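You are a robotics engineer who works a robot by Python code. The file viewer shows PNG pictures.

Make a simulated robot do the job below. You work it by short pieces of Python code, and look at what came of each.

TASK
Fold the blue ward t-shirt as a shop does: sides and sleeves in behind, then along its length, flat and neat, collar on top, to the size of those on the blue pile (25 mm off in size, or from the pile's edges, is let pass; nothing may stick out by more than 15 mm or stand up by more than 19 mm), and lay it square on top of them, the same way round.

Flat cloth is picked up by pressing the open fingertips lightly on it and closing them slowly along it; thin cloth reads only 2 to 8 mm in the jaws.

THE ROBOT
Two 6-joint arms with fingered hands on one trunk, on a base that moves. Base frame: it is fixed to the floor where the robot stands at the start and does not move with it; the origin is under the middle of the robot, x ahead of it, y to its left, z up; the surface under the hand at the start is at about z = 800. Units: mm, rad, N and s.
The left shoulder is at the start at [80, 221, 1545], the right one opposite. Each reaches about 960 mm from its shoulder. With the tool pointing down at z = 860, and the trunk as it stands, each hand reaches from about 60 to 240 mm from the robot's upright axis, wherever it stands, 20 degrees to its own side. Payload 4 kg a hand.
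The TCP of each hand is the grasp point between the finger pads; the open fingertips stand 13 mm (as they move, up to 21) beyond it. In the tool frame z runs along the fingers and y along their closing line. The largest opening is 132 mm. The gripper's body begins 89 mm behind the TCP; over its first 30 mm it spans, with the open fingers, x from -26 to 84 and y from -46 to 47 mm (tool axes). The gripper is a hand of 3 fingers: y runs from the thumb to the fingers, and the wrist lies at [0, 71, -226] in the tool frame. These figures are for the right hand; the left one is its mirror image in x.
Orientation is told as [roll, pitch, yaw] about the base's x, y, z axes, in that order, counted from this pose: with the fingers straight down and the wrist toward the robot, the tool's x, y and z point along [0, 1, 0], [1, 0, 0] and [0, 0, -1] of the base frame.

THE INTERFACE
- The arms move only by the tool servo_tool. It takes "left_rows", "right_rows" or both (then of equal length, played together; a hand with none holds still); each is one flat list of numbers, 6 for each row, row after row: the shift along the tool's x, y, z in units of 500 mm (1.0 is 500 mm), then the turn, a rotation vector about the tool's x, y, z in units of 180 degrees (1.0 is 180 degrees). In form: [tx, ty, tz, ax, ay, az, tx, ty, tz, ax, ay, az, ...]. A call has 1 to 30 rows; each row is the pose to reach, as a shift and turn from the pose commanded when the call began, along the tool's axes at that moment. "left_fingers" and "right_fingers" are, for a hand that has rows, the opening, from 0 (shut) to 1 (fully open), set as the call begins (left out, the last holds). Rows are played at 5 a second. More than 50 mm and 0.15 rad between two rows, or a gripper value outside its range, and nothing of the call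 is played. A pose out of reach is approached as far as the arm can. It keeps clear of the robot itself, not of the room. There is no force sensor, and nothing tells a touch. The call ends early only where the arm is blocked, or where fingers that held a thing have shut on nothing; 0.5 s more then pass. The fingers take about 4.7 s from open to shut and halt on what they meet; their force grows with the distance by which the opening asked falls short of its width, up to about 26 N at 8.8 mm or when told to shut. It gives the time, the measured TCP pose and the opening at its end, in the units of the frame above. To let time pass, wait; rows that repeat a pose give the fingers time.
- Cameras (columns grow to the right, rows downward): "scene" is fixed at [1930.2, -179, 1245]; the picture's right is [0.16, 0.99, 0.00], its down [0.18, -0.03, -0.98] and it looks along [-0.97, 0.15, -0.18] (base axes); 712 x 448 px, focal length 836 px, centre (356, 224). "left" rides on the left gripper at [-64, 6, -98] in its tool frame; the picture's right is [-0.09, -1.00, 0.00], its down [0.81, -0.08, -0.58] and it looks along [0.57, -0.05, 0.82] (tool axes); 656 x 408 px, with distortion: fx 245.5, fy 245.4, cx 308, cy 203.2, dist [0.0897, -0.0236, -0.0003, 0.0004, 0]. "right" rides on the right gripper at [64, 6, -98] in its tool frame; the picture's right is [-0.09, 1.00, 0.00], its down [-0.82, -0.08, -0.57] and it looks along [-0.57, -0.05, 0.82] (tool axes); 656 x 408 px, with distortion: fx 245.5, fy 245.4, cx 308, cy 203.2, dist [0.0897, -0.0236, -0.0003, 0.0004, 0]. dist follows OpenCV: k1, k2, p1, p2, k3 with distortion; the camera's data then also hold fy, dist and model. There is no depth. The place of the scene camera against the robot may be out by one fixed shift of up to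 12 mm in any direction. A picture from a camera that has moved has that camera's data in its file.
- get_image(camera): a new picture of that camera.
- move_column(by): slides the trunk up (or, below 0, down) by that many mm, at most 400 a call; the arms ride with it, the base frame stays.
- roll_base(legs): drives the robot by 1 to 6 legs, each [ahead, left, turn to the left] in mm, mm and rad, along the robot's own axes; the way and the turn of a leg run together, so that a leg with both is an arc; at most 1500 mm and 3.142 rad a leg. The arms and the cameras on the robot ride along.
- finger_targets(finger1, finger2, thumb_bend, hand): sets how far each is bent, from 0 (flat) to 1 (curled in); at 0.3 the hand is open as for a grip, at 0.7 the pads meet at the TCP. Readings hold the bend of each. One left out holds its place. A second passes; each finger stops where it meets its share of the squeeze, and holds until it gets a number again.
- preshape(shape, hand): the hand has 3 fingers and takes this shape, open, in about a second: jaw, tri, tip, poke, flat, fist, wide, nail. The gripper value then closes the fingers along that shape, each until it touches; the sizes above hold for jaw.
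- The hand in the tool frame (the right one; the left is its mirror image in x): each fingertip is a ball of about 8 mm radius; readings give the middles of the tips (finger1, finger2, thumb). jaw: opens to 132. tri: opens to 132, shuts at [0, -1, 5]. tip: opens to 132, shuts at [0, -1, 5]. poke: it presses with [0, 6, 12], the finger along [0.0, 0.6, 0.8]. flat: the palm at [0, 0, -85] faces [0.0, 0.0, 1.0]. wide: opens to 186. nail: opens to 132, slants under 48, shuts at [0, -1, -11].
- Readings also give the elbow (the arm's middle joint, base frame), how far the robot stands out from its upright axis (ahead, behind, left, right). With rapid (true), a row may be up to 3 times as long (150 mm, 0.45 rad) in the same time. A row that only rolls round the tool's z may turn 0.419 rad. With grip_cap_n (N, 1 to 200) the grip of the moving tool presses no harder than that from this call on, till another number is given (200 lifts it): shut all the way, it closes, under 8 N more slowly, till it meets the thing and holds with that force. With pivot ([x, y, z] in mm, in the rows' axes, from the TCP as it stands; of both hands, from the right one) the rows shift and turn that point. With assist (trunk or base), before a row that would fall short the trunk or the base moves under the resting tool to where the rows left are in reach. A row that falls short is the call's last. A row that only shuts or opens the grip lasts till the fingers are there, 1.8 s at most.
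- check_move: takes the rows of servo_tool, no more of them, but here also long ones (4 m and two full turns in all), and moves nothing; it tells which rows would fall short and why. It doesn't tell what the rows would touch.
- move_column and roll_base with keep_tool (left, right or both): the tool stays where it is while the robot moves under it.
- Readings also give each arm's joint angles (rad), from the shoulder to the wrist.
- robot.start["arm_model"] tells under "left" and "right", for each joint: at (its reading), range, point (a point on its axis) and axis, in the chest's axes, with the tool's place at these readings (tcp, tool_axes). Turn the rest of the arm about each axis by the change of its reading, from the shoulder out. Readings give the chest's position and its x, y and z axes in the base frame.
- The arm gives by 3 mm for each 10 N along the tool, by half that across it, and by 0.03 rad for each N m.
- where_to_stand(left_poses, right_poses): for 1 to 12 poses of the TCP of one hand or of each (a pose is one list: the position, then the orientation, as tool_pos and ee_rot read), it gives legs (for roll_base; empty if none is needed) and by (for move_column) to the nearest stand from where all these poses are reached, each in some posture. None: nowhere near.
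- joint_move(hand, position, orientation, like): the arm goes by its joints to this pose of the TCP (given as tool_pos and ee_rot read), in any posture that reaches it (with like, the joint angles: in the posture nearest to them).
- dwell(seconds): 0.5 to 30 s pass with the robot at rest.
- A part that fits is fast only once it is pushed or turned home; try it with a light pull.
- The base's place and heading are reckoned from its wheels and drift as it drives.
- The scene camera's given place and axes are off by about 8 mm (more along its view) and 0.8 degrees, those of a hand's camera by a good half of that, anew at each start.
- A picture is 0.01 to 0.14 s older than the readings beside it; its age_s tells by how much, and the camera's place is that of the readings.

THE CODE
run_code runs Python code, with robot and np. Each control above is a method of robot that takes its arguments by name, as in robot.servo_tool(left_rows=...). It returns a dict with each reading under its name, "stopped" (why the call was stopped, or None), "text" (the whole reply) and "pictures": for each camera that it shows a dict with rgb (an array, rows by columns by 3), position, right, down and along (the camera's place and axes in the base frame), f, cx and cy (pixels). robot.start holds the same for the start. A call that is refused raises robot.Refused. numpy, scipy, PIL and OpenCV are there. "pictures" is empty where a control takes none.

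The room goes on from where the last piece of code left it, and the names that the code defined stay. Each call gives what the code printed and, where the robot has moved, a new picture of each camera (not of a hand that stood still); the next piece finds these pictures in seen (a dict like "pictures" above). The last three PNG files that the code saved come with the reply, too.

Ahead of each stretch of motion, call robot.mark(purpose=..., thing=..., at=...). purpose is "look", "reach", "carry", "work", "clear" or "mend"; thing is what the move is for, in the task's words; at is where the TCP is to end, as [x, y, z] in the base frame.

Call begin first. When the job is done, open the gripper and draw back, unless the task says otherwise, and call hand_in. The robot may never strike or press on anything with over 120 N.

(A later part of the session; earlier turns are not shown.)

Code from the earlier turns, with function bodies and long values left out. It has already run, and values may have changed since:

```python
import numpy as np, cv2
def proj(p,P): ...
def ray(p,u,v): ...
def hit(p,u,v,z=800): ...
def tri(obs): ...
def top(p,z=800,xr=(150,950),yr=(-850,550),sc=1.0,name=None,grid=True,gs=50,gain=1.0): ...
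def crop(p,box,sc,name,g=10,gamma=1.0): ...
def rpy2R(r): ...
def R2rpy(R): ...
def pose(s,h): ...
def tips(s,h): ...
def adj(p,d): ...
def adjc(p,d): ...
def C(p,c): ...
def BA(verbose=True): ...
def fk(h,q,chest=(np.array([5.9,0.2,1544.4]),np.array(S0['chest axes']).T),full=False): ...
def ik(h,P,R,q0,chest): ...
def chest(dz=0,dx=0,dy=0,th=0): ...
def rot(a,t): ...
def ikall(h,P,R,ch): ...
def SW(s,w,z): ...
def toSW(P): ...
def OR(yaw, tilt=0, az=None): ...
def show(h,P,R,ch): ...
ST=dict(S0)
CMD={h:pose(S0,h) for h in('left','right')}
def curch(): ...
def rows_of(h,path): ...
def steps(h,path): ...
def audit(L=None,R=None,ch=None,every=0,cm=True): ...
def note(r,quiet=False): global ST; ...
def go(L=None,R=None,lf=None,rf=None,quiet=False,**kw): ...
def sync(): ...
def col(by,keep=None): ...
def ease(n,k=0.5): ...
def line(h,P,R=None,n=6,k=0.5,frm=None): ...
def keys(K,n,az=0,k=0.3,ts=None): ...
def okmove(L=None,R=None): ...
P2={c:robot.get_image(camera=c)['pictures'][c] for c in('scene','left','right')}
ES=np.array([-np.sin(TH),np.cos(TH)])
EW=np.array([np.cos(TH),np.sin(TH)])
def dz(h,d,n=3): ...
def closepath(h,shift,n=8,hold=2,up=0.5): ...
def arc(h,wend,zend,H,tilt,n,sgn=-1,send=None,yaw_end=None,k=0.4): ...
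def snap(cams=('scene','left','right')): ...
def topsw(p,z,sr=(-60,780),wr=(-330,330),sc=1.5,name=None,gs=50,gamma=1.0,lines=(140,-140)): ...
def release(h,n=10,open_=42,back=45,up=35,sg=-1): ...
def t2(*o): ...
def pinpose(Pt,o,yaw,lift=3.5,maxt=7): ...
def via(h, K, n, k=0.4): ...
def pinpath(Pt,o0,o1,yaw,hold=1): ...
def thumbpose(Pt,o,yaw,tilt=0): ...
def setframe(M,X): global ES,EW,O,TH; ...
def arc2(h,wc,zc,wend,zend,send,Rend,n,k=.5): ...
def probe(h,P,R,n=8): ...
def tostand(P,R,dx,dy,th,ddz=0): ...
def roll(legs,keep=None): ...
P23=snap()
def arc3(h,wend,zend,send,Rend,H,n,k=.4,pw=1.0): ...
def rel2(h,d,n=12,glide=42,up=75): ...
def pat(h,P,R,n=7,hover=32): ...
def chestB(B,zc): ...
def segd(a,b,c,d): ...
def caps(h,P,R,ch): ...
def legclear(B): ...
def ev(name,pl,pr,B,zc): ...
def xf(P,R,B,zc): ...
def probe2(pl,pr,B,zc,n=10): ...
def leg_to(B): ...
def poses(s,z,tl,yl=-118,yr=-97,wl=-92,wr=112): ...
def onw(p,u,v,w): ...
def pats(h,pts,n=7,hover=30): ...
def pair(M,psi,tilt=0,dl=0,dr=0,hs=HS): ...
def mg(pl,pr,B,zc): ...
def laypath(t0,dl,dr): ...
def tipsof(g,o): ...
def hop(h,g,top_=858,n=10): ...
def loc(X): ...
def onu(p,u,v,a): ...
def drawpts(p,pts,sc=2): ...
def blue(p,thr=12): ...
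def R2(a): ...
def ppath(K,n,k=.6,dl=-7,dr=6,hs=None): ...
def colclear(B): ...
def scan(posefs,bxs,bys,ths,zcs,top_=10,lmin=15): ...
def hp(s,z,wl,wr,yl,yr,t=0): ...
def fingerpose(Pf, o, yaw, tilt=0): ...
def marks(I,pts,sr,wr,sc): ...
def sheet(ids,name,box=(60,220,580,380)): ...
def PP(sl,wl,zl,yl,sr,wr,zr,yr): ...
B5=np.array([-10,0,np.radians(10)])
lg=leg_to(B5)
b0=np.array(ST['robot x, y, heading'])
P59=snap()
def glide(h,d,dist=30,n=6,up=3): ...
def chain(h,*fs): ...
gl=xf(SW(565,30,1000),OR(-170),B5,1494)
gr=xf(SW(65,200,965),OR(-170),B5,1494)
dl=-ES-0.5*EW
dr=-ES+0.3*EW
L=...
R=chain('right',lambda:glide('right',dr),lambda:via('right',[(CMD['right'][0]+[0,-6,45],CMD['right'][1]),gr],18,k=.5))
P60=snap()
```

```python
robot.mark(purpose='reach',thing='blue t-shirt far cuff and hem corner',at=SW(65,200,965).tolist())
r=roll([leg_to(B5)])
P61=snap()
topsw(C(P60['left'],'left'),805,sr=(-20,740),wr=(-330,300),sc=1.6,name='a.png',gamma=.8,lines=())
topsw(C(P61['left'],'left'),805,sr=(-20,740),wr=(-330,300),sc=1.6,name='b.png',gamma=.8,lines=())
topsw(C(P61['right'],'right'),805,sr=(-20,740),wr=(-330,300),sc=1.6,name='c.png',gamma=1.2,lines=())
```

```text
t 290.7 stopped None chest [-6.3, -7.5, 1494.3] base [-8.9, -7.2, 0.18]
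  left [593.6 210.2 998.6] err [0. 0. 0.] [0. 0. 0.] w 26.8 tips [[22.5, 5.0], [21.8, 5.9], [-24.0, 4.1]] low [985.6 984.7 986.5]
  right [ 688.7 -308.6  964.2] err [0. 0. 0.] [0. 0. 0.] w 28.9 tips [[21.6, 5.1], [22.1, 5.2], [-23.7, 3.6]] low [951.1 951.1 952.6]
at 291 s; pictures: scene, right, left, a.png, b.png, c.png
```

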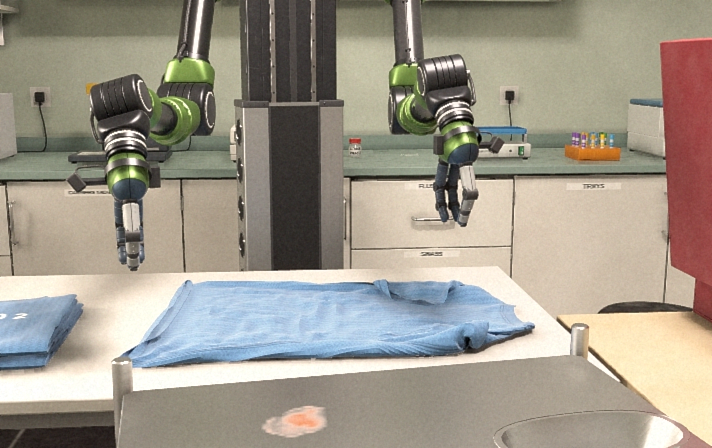

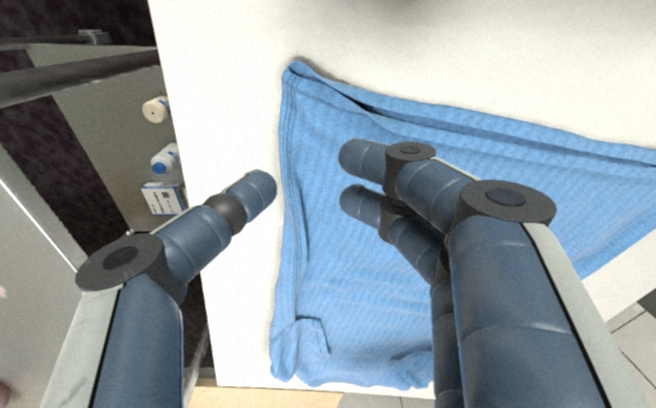

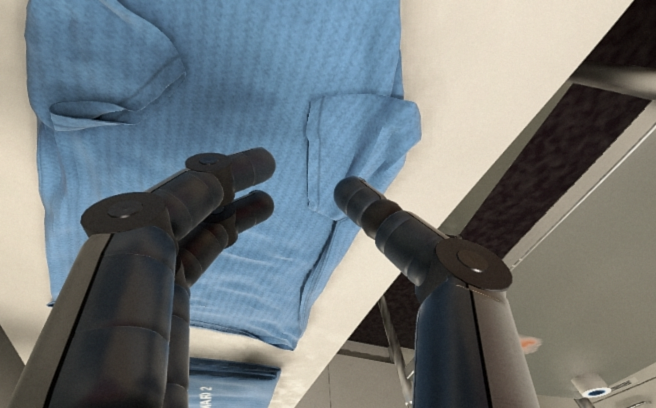

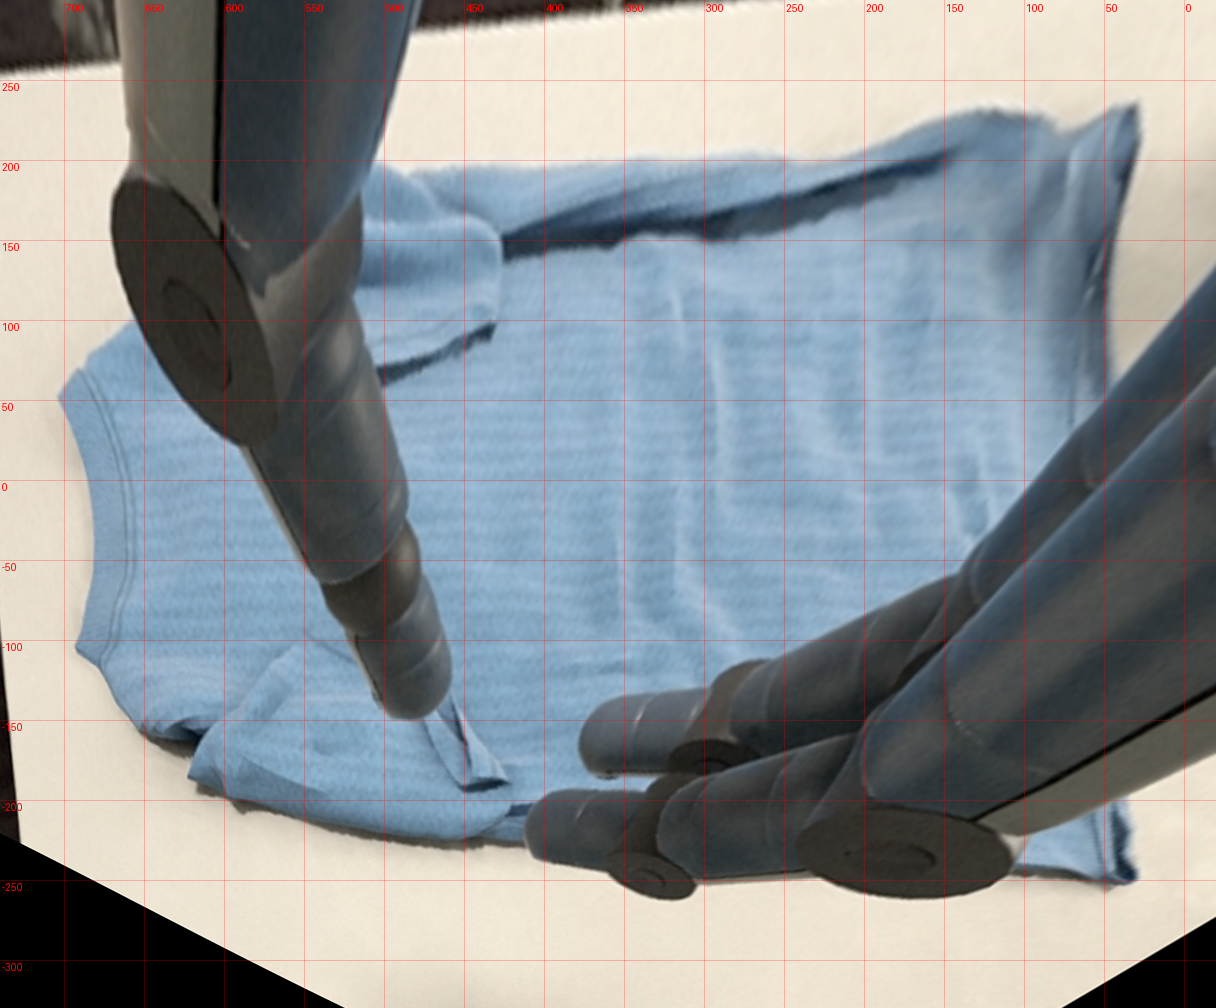

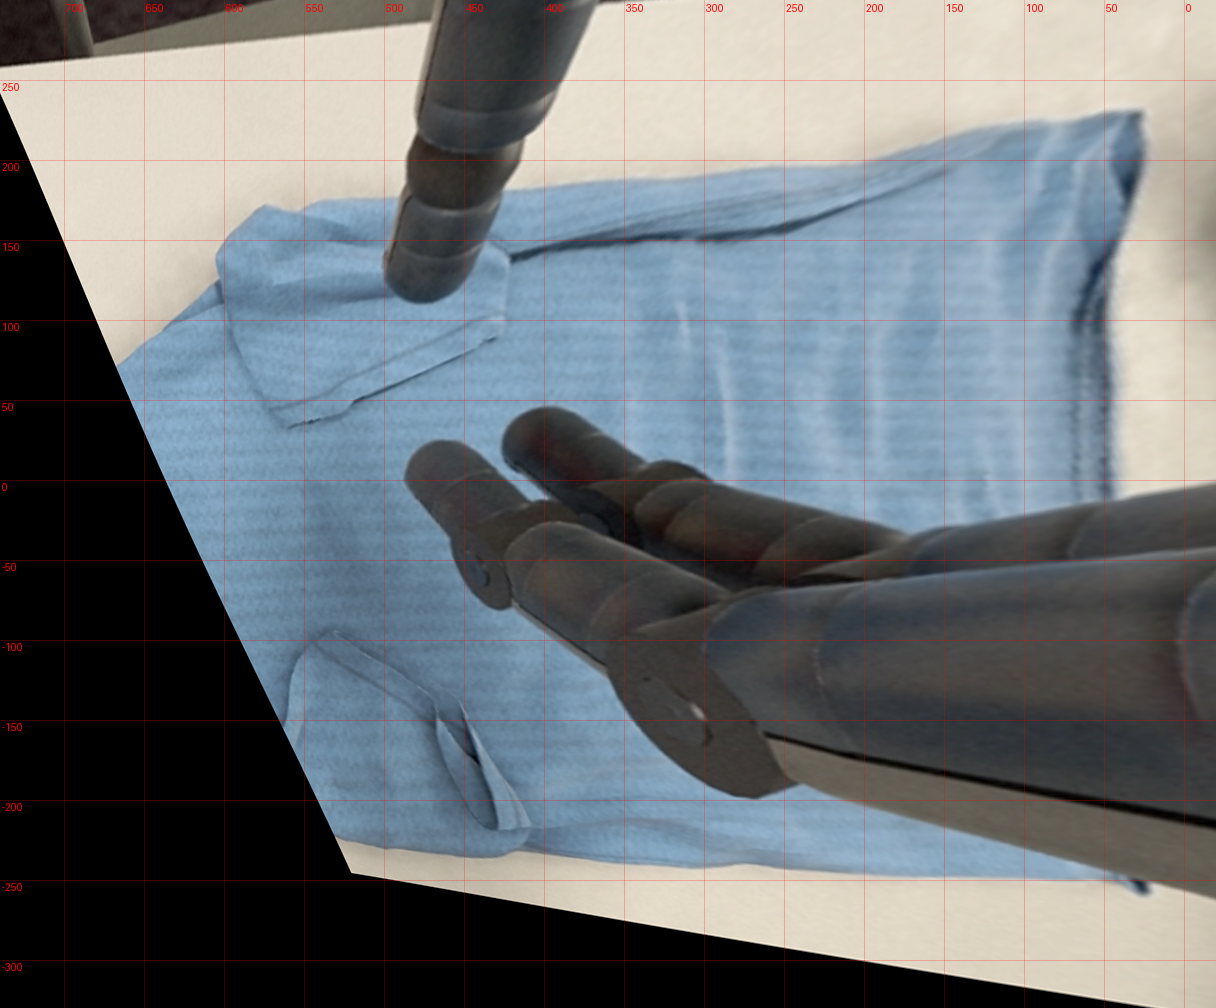

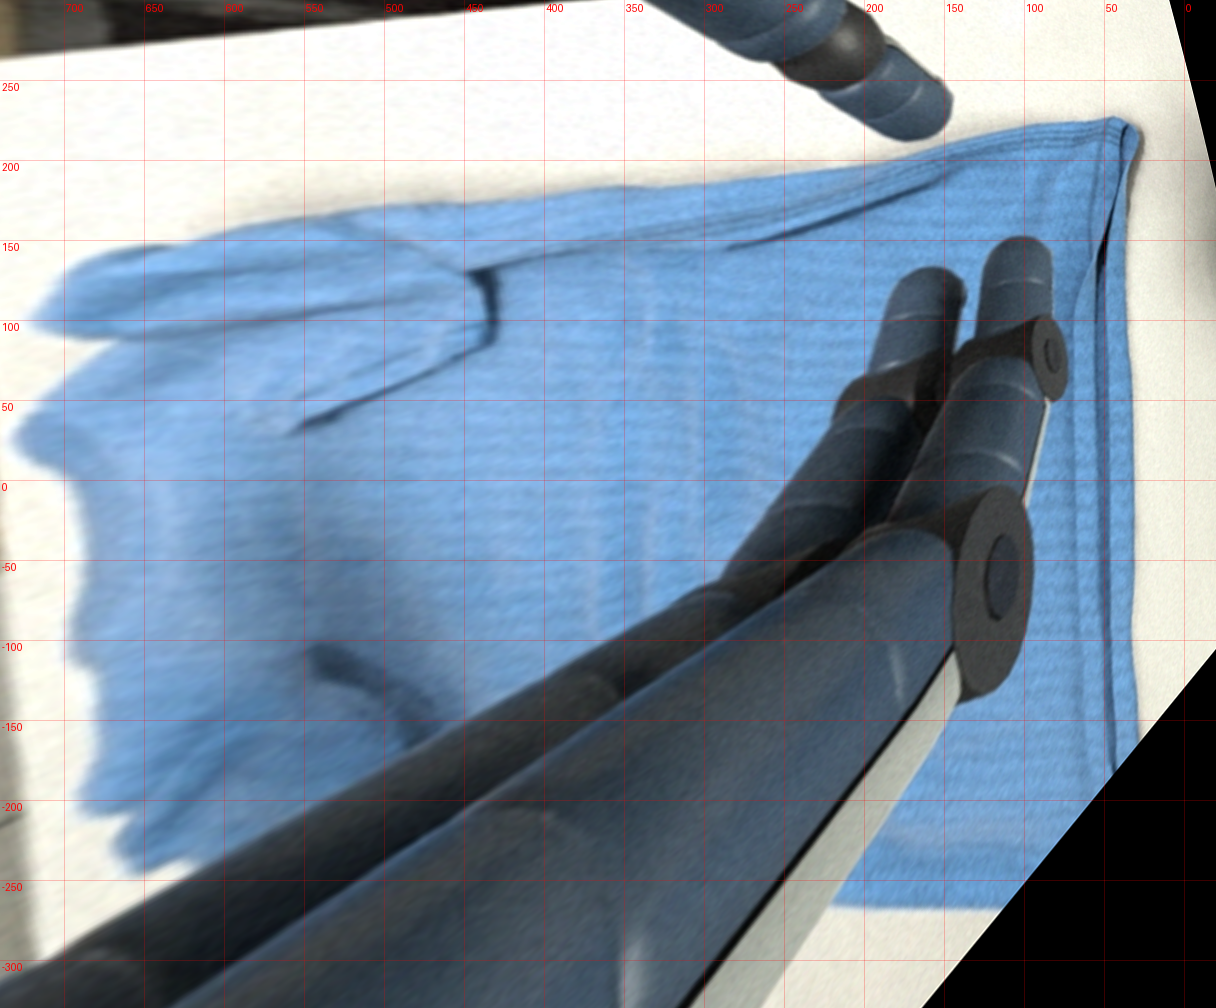

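```python
print([ (i,list(globals()[f'P{i}'].keys())) for i in (0,1,2,3,23,24)])
topsw(C(P2['left'],'left'),803,sr=(300,760),wr=(-430,430),sc=1.2,name='a.png',gamma=.8,lines=())
topsw(C(P23['left'],'left'),803,sr=(300,760),wr=(-430,430),sc=1.2,name='b.png',gamma=.8,lines=())
crop(P61['scene'],(370,265,550,365),8,'c.png',g=10)
```

```text
[(0, ['scene', 'right', 'left']), (1, ['scene', 'right', 'left']), (2, ['scene', 'left', 'right']), (3, ['scene', 'right', 'left']), (23, ['scene', 'left', 'right']), (24, ['scene', 'left', 'right'])]
at 291 s; pictures: a.png, b.png, c.png
```

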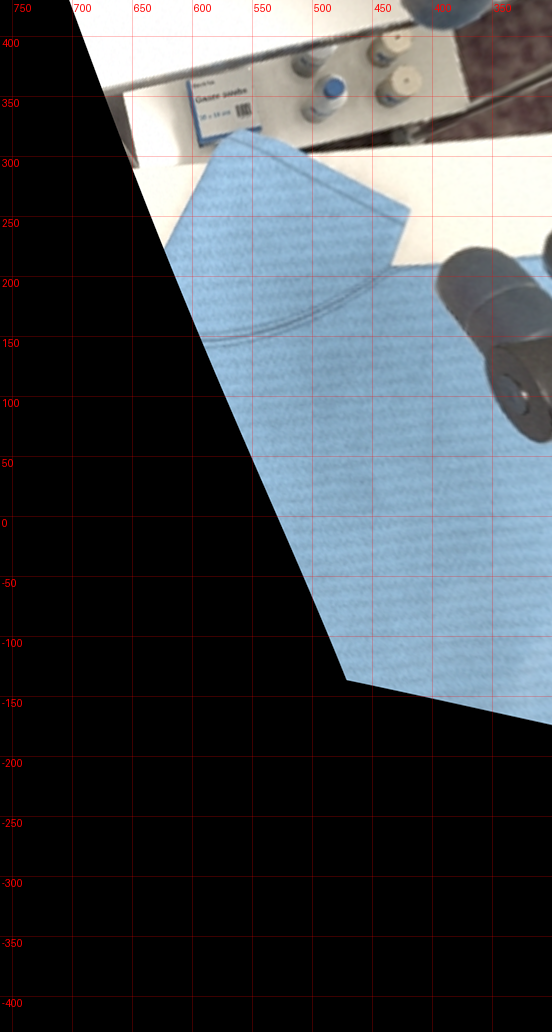

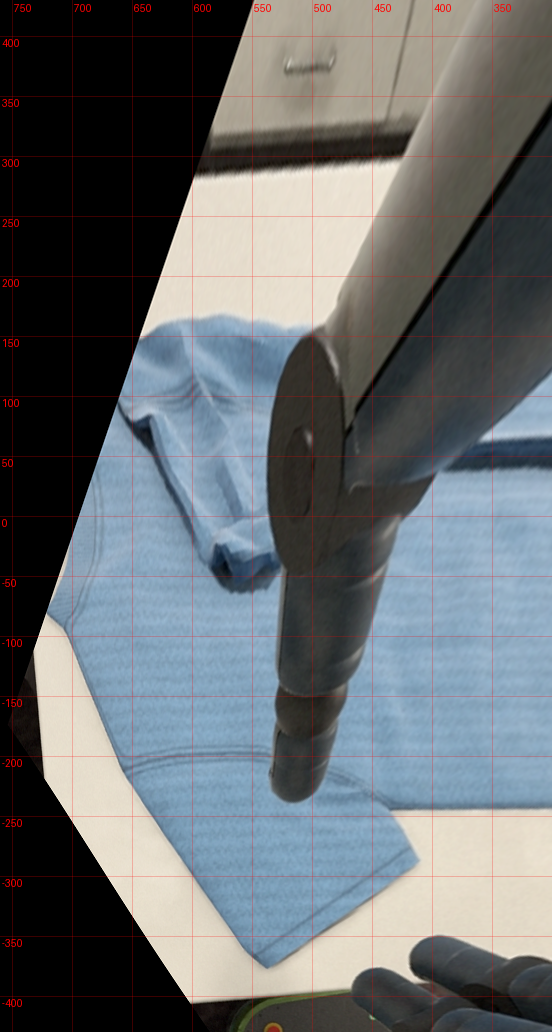

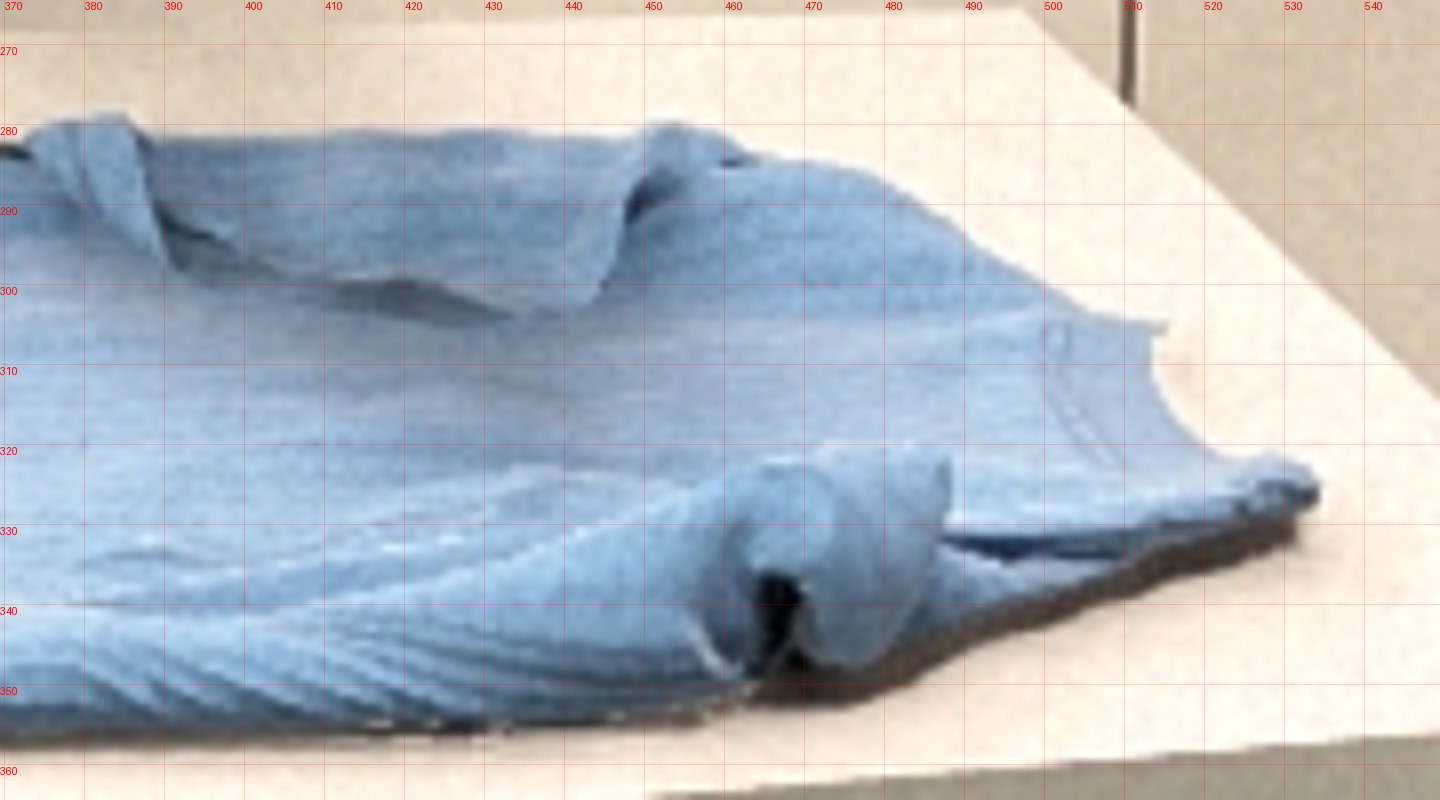

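```python
gL=thumbpose(SW(549,80,813),40,-165,0)
gR=fingerpose(SW(60,190,810),32,-170,0)
print(toSW(gL[0]),gL[0],tipsof(gL,40));print(toSW(gR[0]),gR[0],tipsof(gR,32))
robot.mark(purpose='reach',thing='blue t-shirt far cuff and far hem corner',at=gL[0].tolist())
L=line('left',gL[0]+[0,0,52],gL[1],n=7,k=.6);R=line('right',gR[0]+[0,0,45],gR[1],n=7,k=.6)
audit(L,R,cm=False)
r=go(L,R,lf=40,rf=32)
P62=snap()
crop(P62['left'],(150,0,500,300),4,'a.png',g=20,gamma=.7)
topsw(C(P62['left'],'left'),806,sr=(400,640),wr=(-40,200),sc=4,name='b.png',gamma=.7,lines=(),gs=20)
topsw(C(P62['right'],'right'),804,sr=(0,240),wr=(80,280),sc=4,name='c.png',gamma=1.2,lines=(),gs=20)
```

```text
[537.353  53.442] [615.814 183.333 817.2  ] [([515.1, 32.6], np.float64(804.0)), ([537.1, 23.0], np.float64(804.0)), ([549.0, 80.0], np.float64(805.0))]
[ 67.687 212.736] [ 702.399 -304.994  815.2  ] [([48.6, 193.8], np.float64(802.0)), ([71.4, 186.2], np.float64(802.0)), ([75.7, 236.4], np.float64(803.0))]
left 7 step 24.8 0.015 min margin 0.11 at 0 max dq 0.09
right 7 step 19.4 0.001 min margin 0.29 at 0 max dq 0.08
t 293.2 stopped None chest [-5.5, -7.2, 1494.3] base [-9.0, -7.3, 0.18]
  left [616.  183.2 868.8] err [ 0.2 -0.1 -0.4] [ 0.001 -0.002 -0.005] w 38.5 tips [[28.0, 5.9], [28.1, 6.5], [-28.6, 4.0]] low [854.8 854.2 856.9]
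  right [ 702.7 -305.4  860. ] err [ 0.3 -0.4 -0.2] [0.003 0.002 0.002] w 32.5 tips [[23.9, 5.0], [23.8, 4.4], [-25.4, 3.7]] low [847.  847.7 848.2]
at 293 s; pictures: scene, right, left, a.png, b.png, c.png
```

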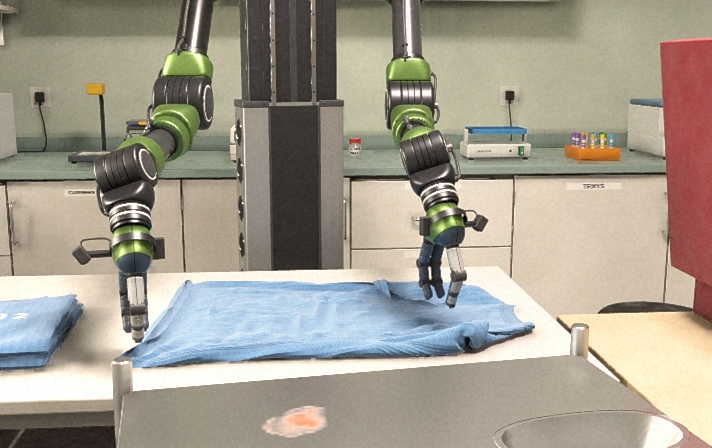

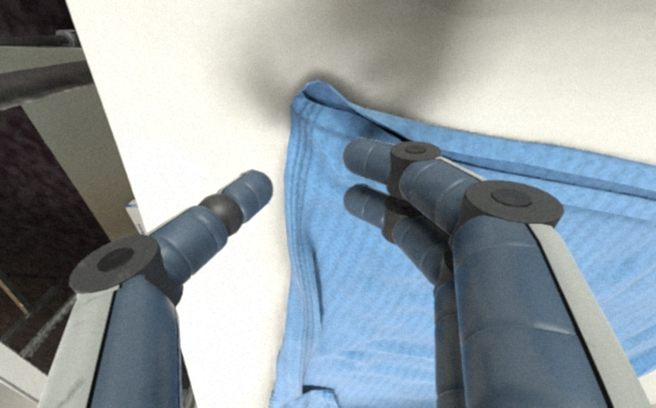

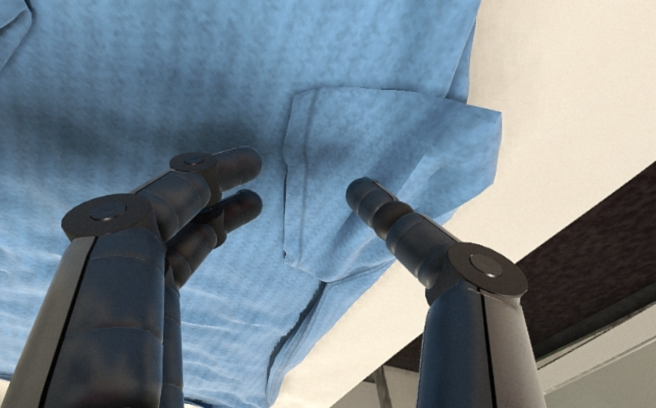

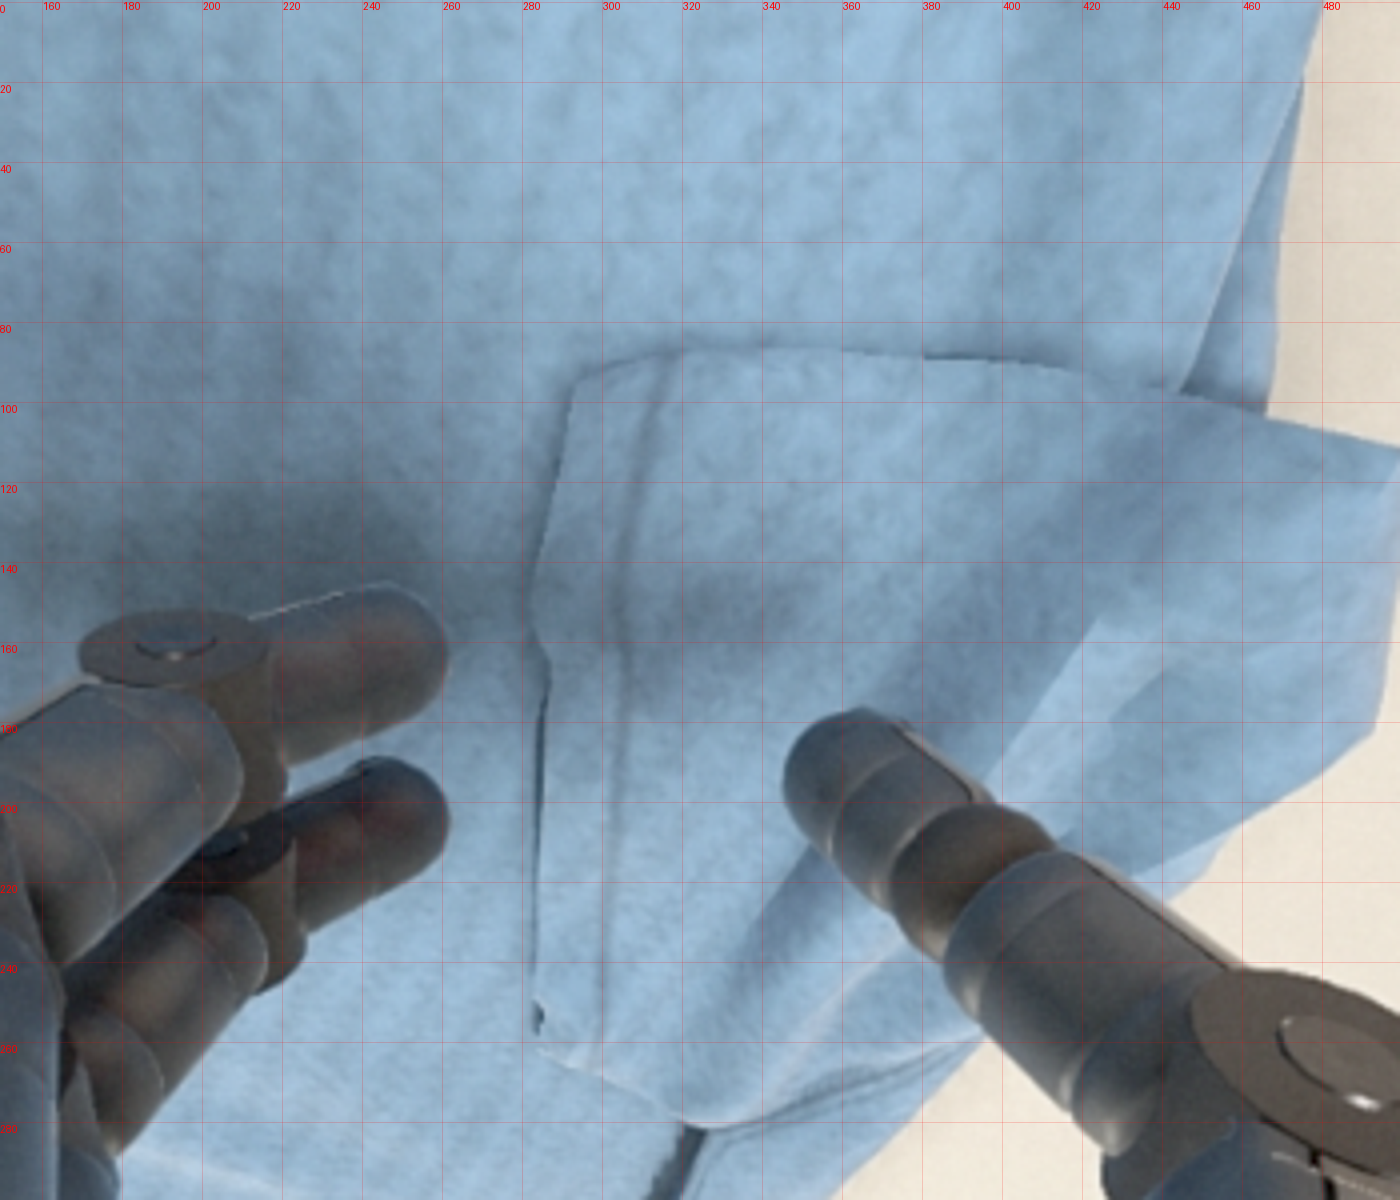

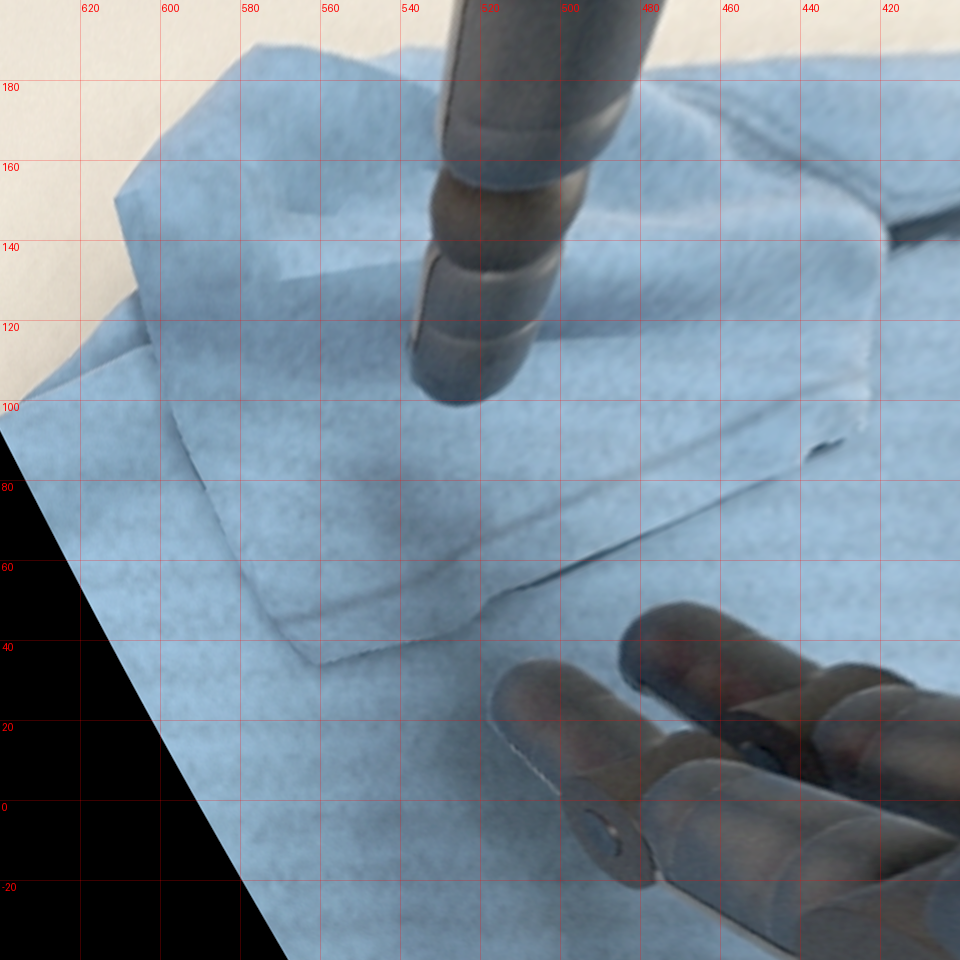

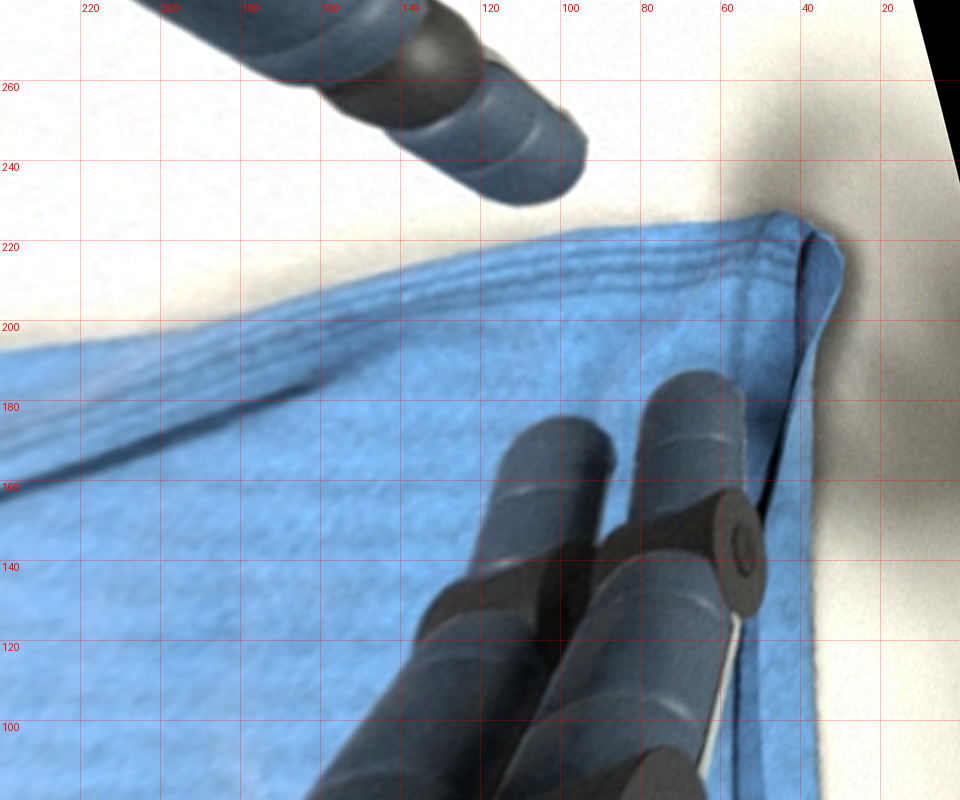

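```python
crop(P61['left'],(290,80,430,230),8,'a.png',g=10,gamma=.7)
crop(P61['right'],(265,300,365,390),10,'b.png',g=10,gamma=1.3)
print(toSW(P61['left']['position']),toSW(P62['left']['position']),P62['left']['position'][2])
```

```text
[619.945   0.962] [594.329  22.677] 966.7
at 293 s; pictures: a.png, b.png
```

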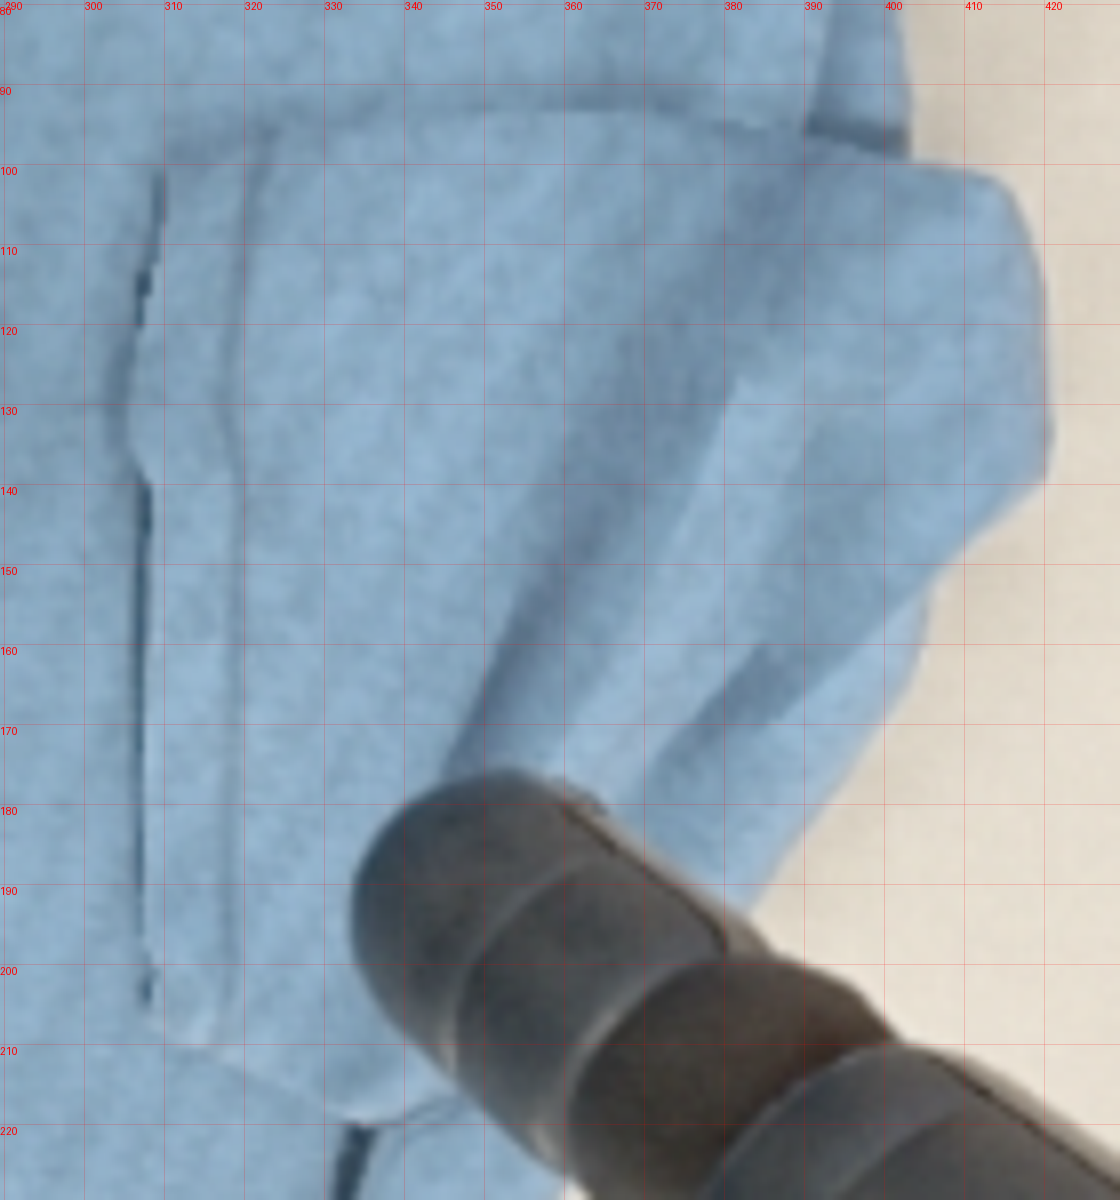

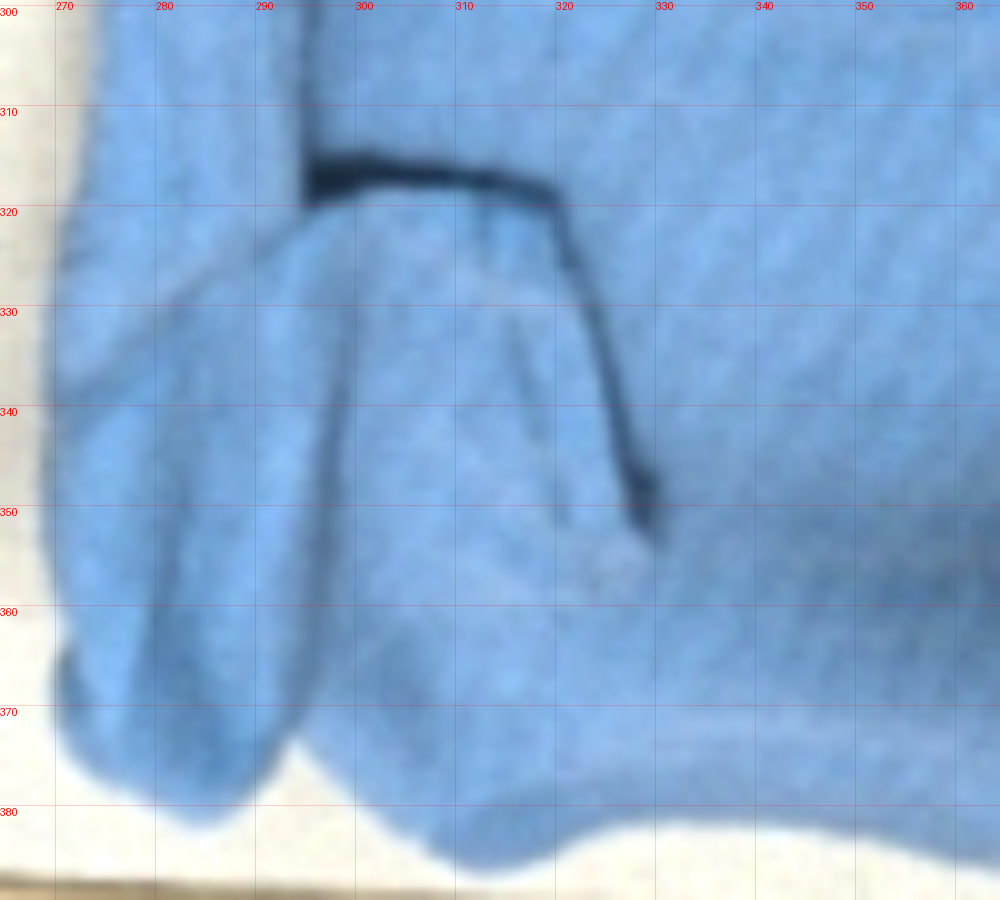

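```python
gL=thumbpose(SW(547,73,812.3),32,-165,2.5)
gR=fingerpose(SW(64,190,810),32,-172,1.5)
print(tipsof(gL,32),tipsof(gR,32))
L=line('left',*gL,n=6,k=.8);R=line('right',*gR,n=6,k=.8)
r=go(L,R,lf=32,rf=32)
P63=snap()
crop(P63['left'],(150,50,500,300),3,'a.png',g=0,gamma=.7)
```

```text
[([516.3, 32.9], np.float64(805.4)), ([538.3, 23.3], np.float64(805.4)), ([547.0, 73.0], np.float64(804.3))] [([52.5, 193.4], np.float64(802.0)), ([75.5, 186.6], np.float64(802.0)), ([78.1, 236.9], np.float64(801.7))]
t 295.0 stopped None chest [-6.0, -7.1, 1494.4] base [-9.0, -7.3, 0.18]
  left [614.1 184.1 818.9] err [1.4 0.6 1.3] [ 0.001 -0.004  0.004] w 32.2 tips [[24.4, 4.9], [24.6, 5.2], [-24.9, 3.9]] low [807.  806.7 806. ]
  right [ 703.7 -301.5  815.3] err [0.4 0.3 0.7] [ 0.001  0.004 -0.   ] w 32.8 tips [[23.9, 5.0], [23.8, 4.4], [-25.4, 3.7]] low [803.  803.6 802.8]
at 295 s; pictures: scene, right, left, a.png
```

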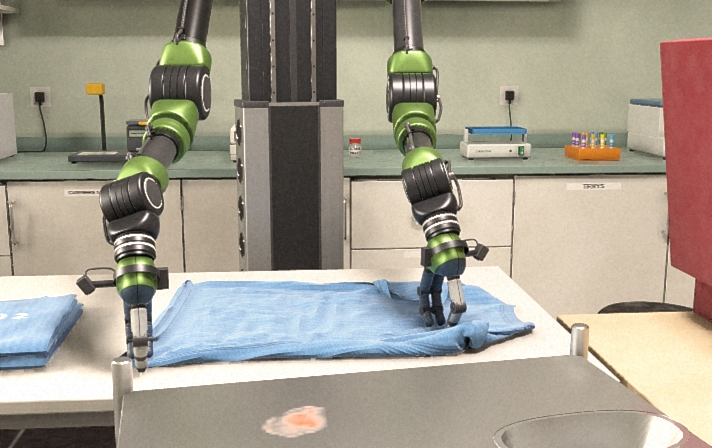

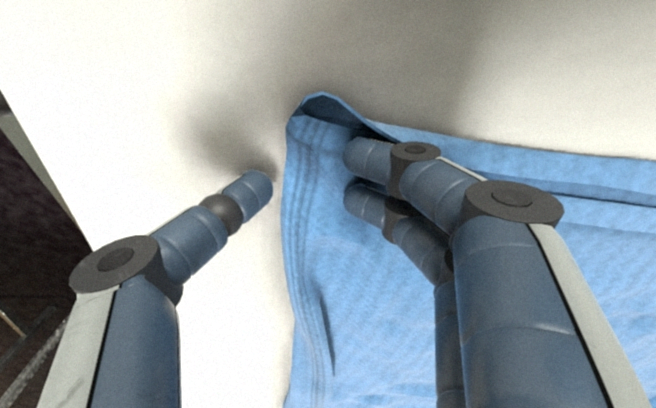

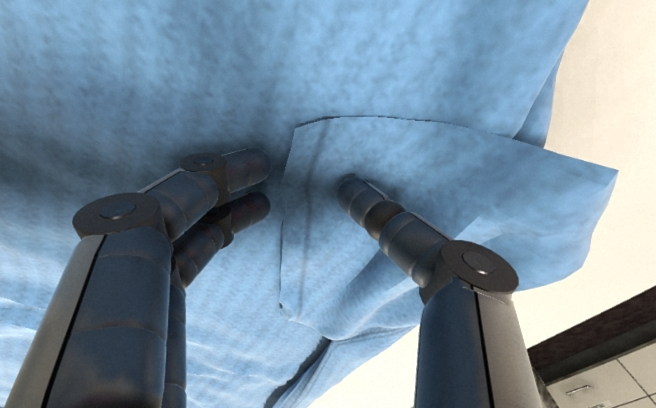

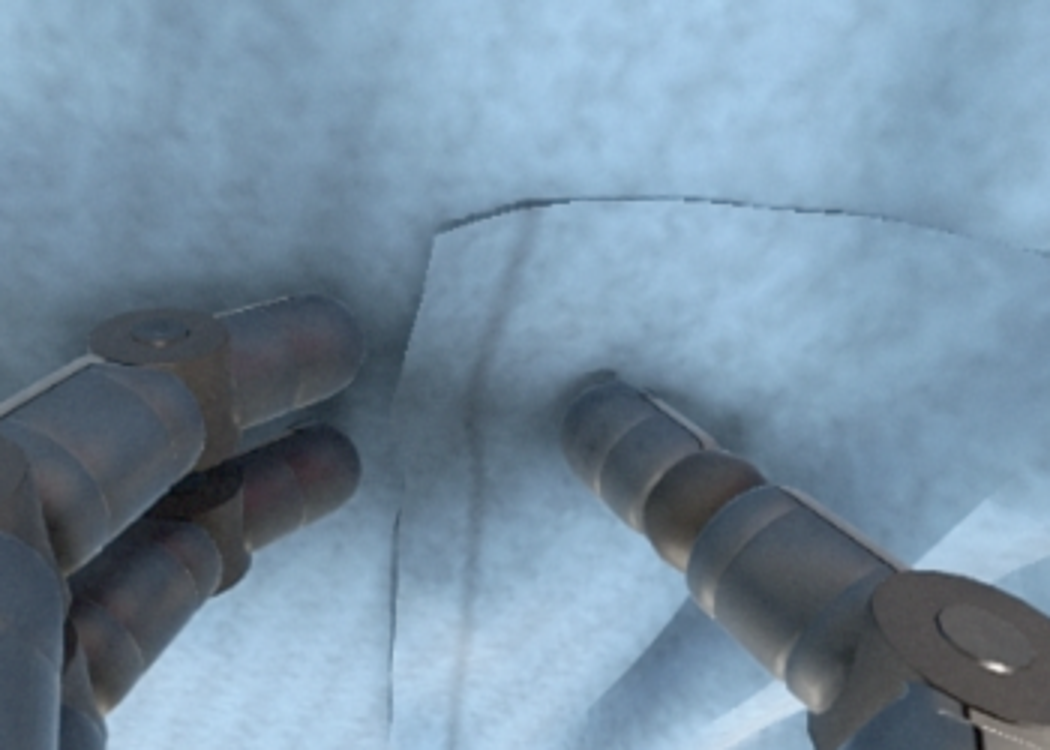

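```python
def close_thumb(Pt,o,yaw,t0,t1,n=5,hold=2,up=.5):
    out=[]
    for i in range(n+hold):
        f=min(1,(i+1)/n);tl=t1
        out.append(thumbpose(np.array(Pt)+[0,0,up*f],o*(1-f),yaw,tl))
    return out
L=close_thumb(SW(547,73,812.3),32,-165,2.5,0.7)
R=closepath('right',16,n=5,hold=2)
robot.mark(purpose='reach',thing='blue t-shirt far cuff and far hem corner',at=L[-1][0].tolist())
r=go(L,R,lf=0,rf=0)
P64=snap()
crop(P64['left'],(150,50,500,300),3,'a.png',g=0,gamma=.7)
```

```text
t 296.9 stopped None chest [-7.1, -7.1, 1494.4] base [-9.0, -7.3, 0.18]
  left [628.9 188.5 818.4] err [0.9 0.9 1.3] [-0.002 -0.001  0.004] w 0.0 tips [[5.0, 6.9], [4.6, 5.7], [-9.0, 4.7]] low [803.5 804.8 805.6]
  right [ 687.  -303.7  816.6] err [-0.4  0.4  1.5] [ 0.003  0.004 -0.   ] w 0.0 tips [[5.8, 5.6], [6.4, 5.8], [-11.3, 4.4]] low [803.1 803.  803.9]
at 297 s; pictures: scene, right, left, a.png
```

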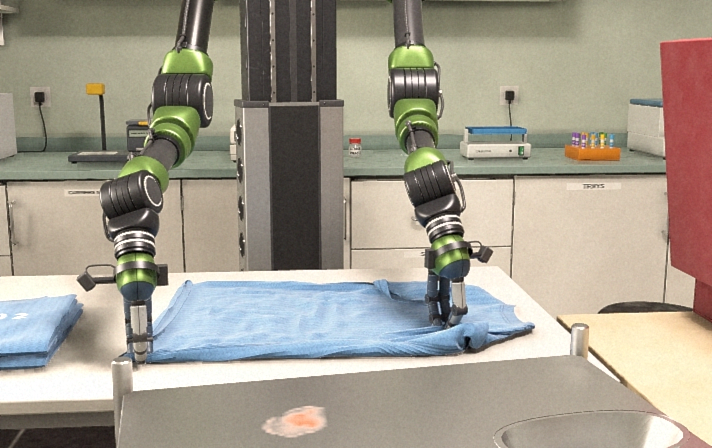

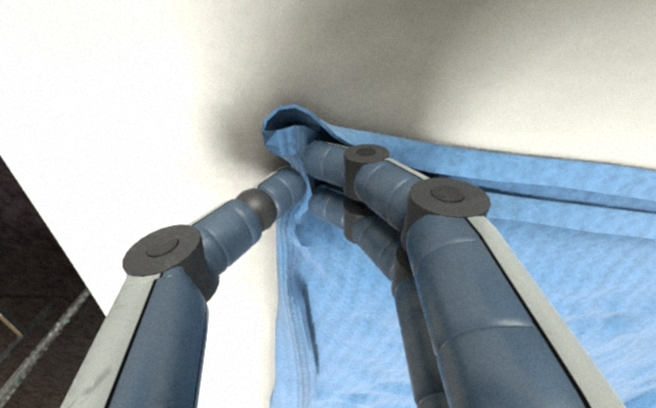

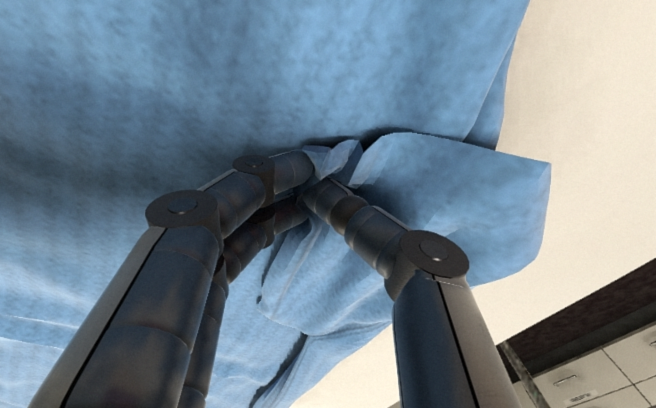

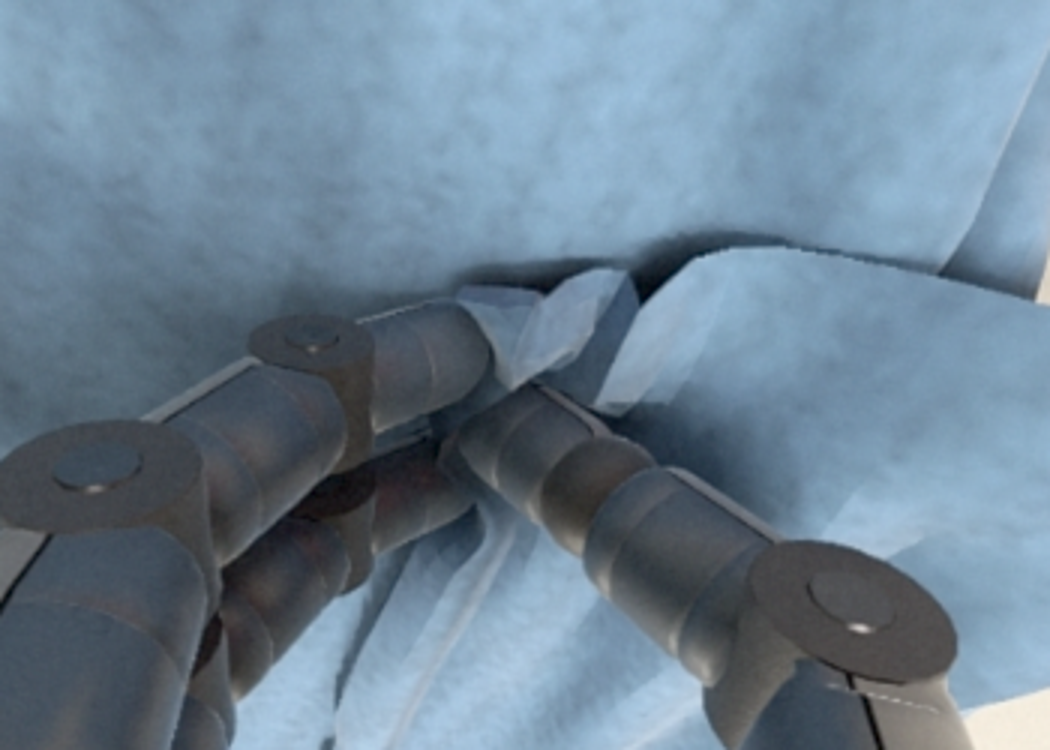

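```python
L=via('left',[(SW(540,95,875),OR(-166)),(SW(528,170,945),OR(-168,5,-8.7)),(SW(520,240,955),OR(-170,12,-8.7))],13,k=.5)
R=line('right',SW(62,208,832),OR(-172),n=13,k=.6)
audit(L,R,cm=False)
for w,z,t in[(292,930,15),(292,930,25),(280,940,15)]:
    print(mg((SW(517,w,z),OR(-170,t,-8.7)),R[-1],np.array(ST['robot x, y, heading']),1494))
robot.mark(purpose='mend',thing='blue t-shirt far sleeve: pull the shoulder straight',at=SW(517,290,930).tolist())
r=go(L,R)
P65=snap()
crop(P65['scene'],(60,170,600,400),3,'a.png',g=0)
```

```text
left 13 step 24.5 0.036 min margin -9.00 at 11 max dq 0.23
right 13 step 2.0 0.003 min margin 0.40 at 0 max dq 0.01
(-9, -9, -99)
(-9, -9, -99)
(-9, -9, -99)
t 300.6 stopped None chest [-4.9, -7.1, 1494.3] base [-9.0, -7.3, 0.18]
  left [775.2 145.3 952.7] err [-22.4   7.3  -2.3] [0.004 0.043 0.014] w 0.0 tips [[4.5, 6.1], [4.6, 5.7], [-8.4, 4.9]] low [937.3 939.  941.2]
  right [ 696.7 -309.4  831.1] err [-0.2  0.5 -0.9] [-0.002  0.002 -0.   ] w 0.0 tips [[5.8, 5.6], [6.4, 5.8], [-10.5, 5.1]] low [817.5 817.3 818. ]
at 301 s; pictures: scene, right, left, a.png
```

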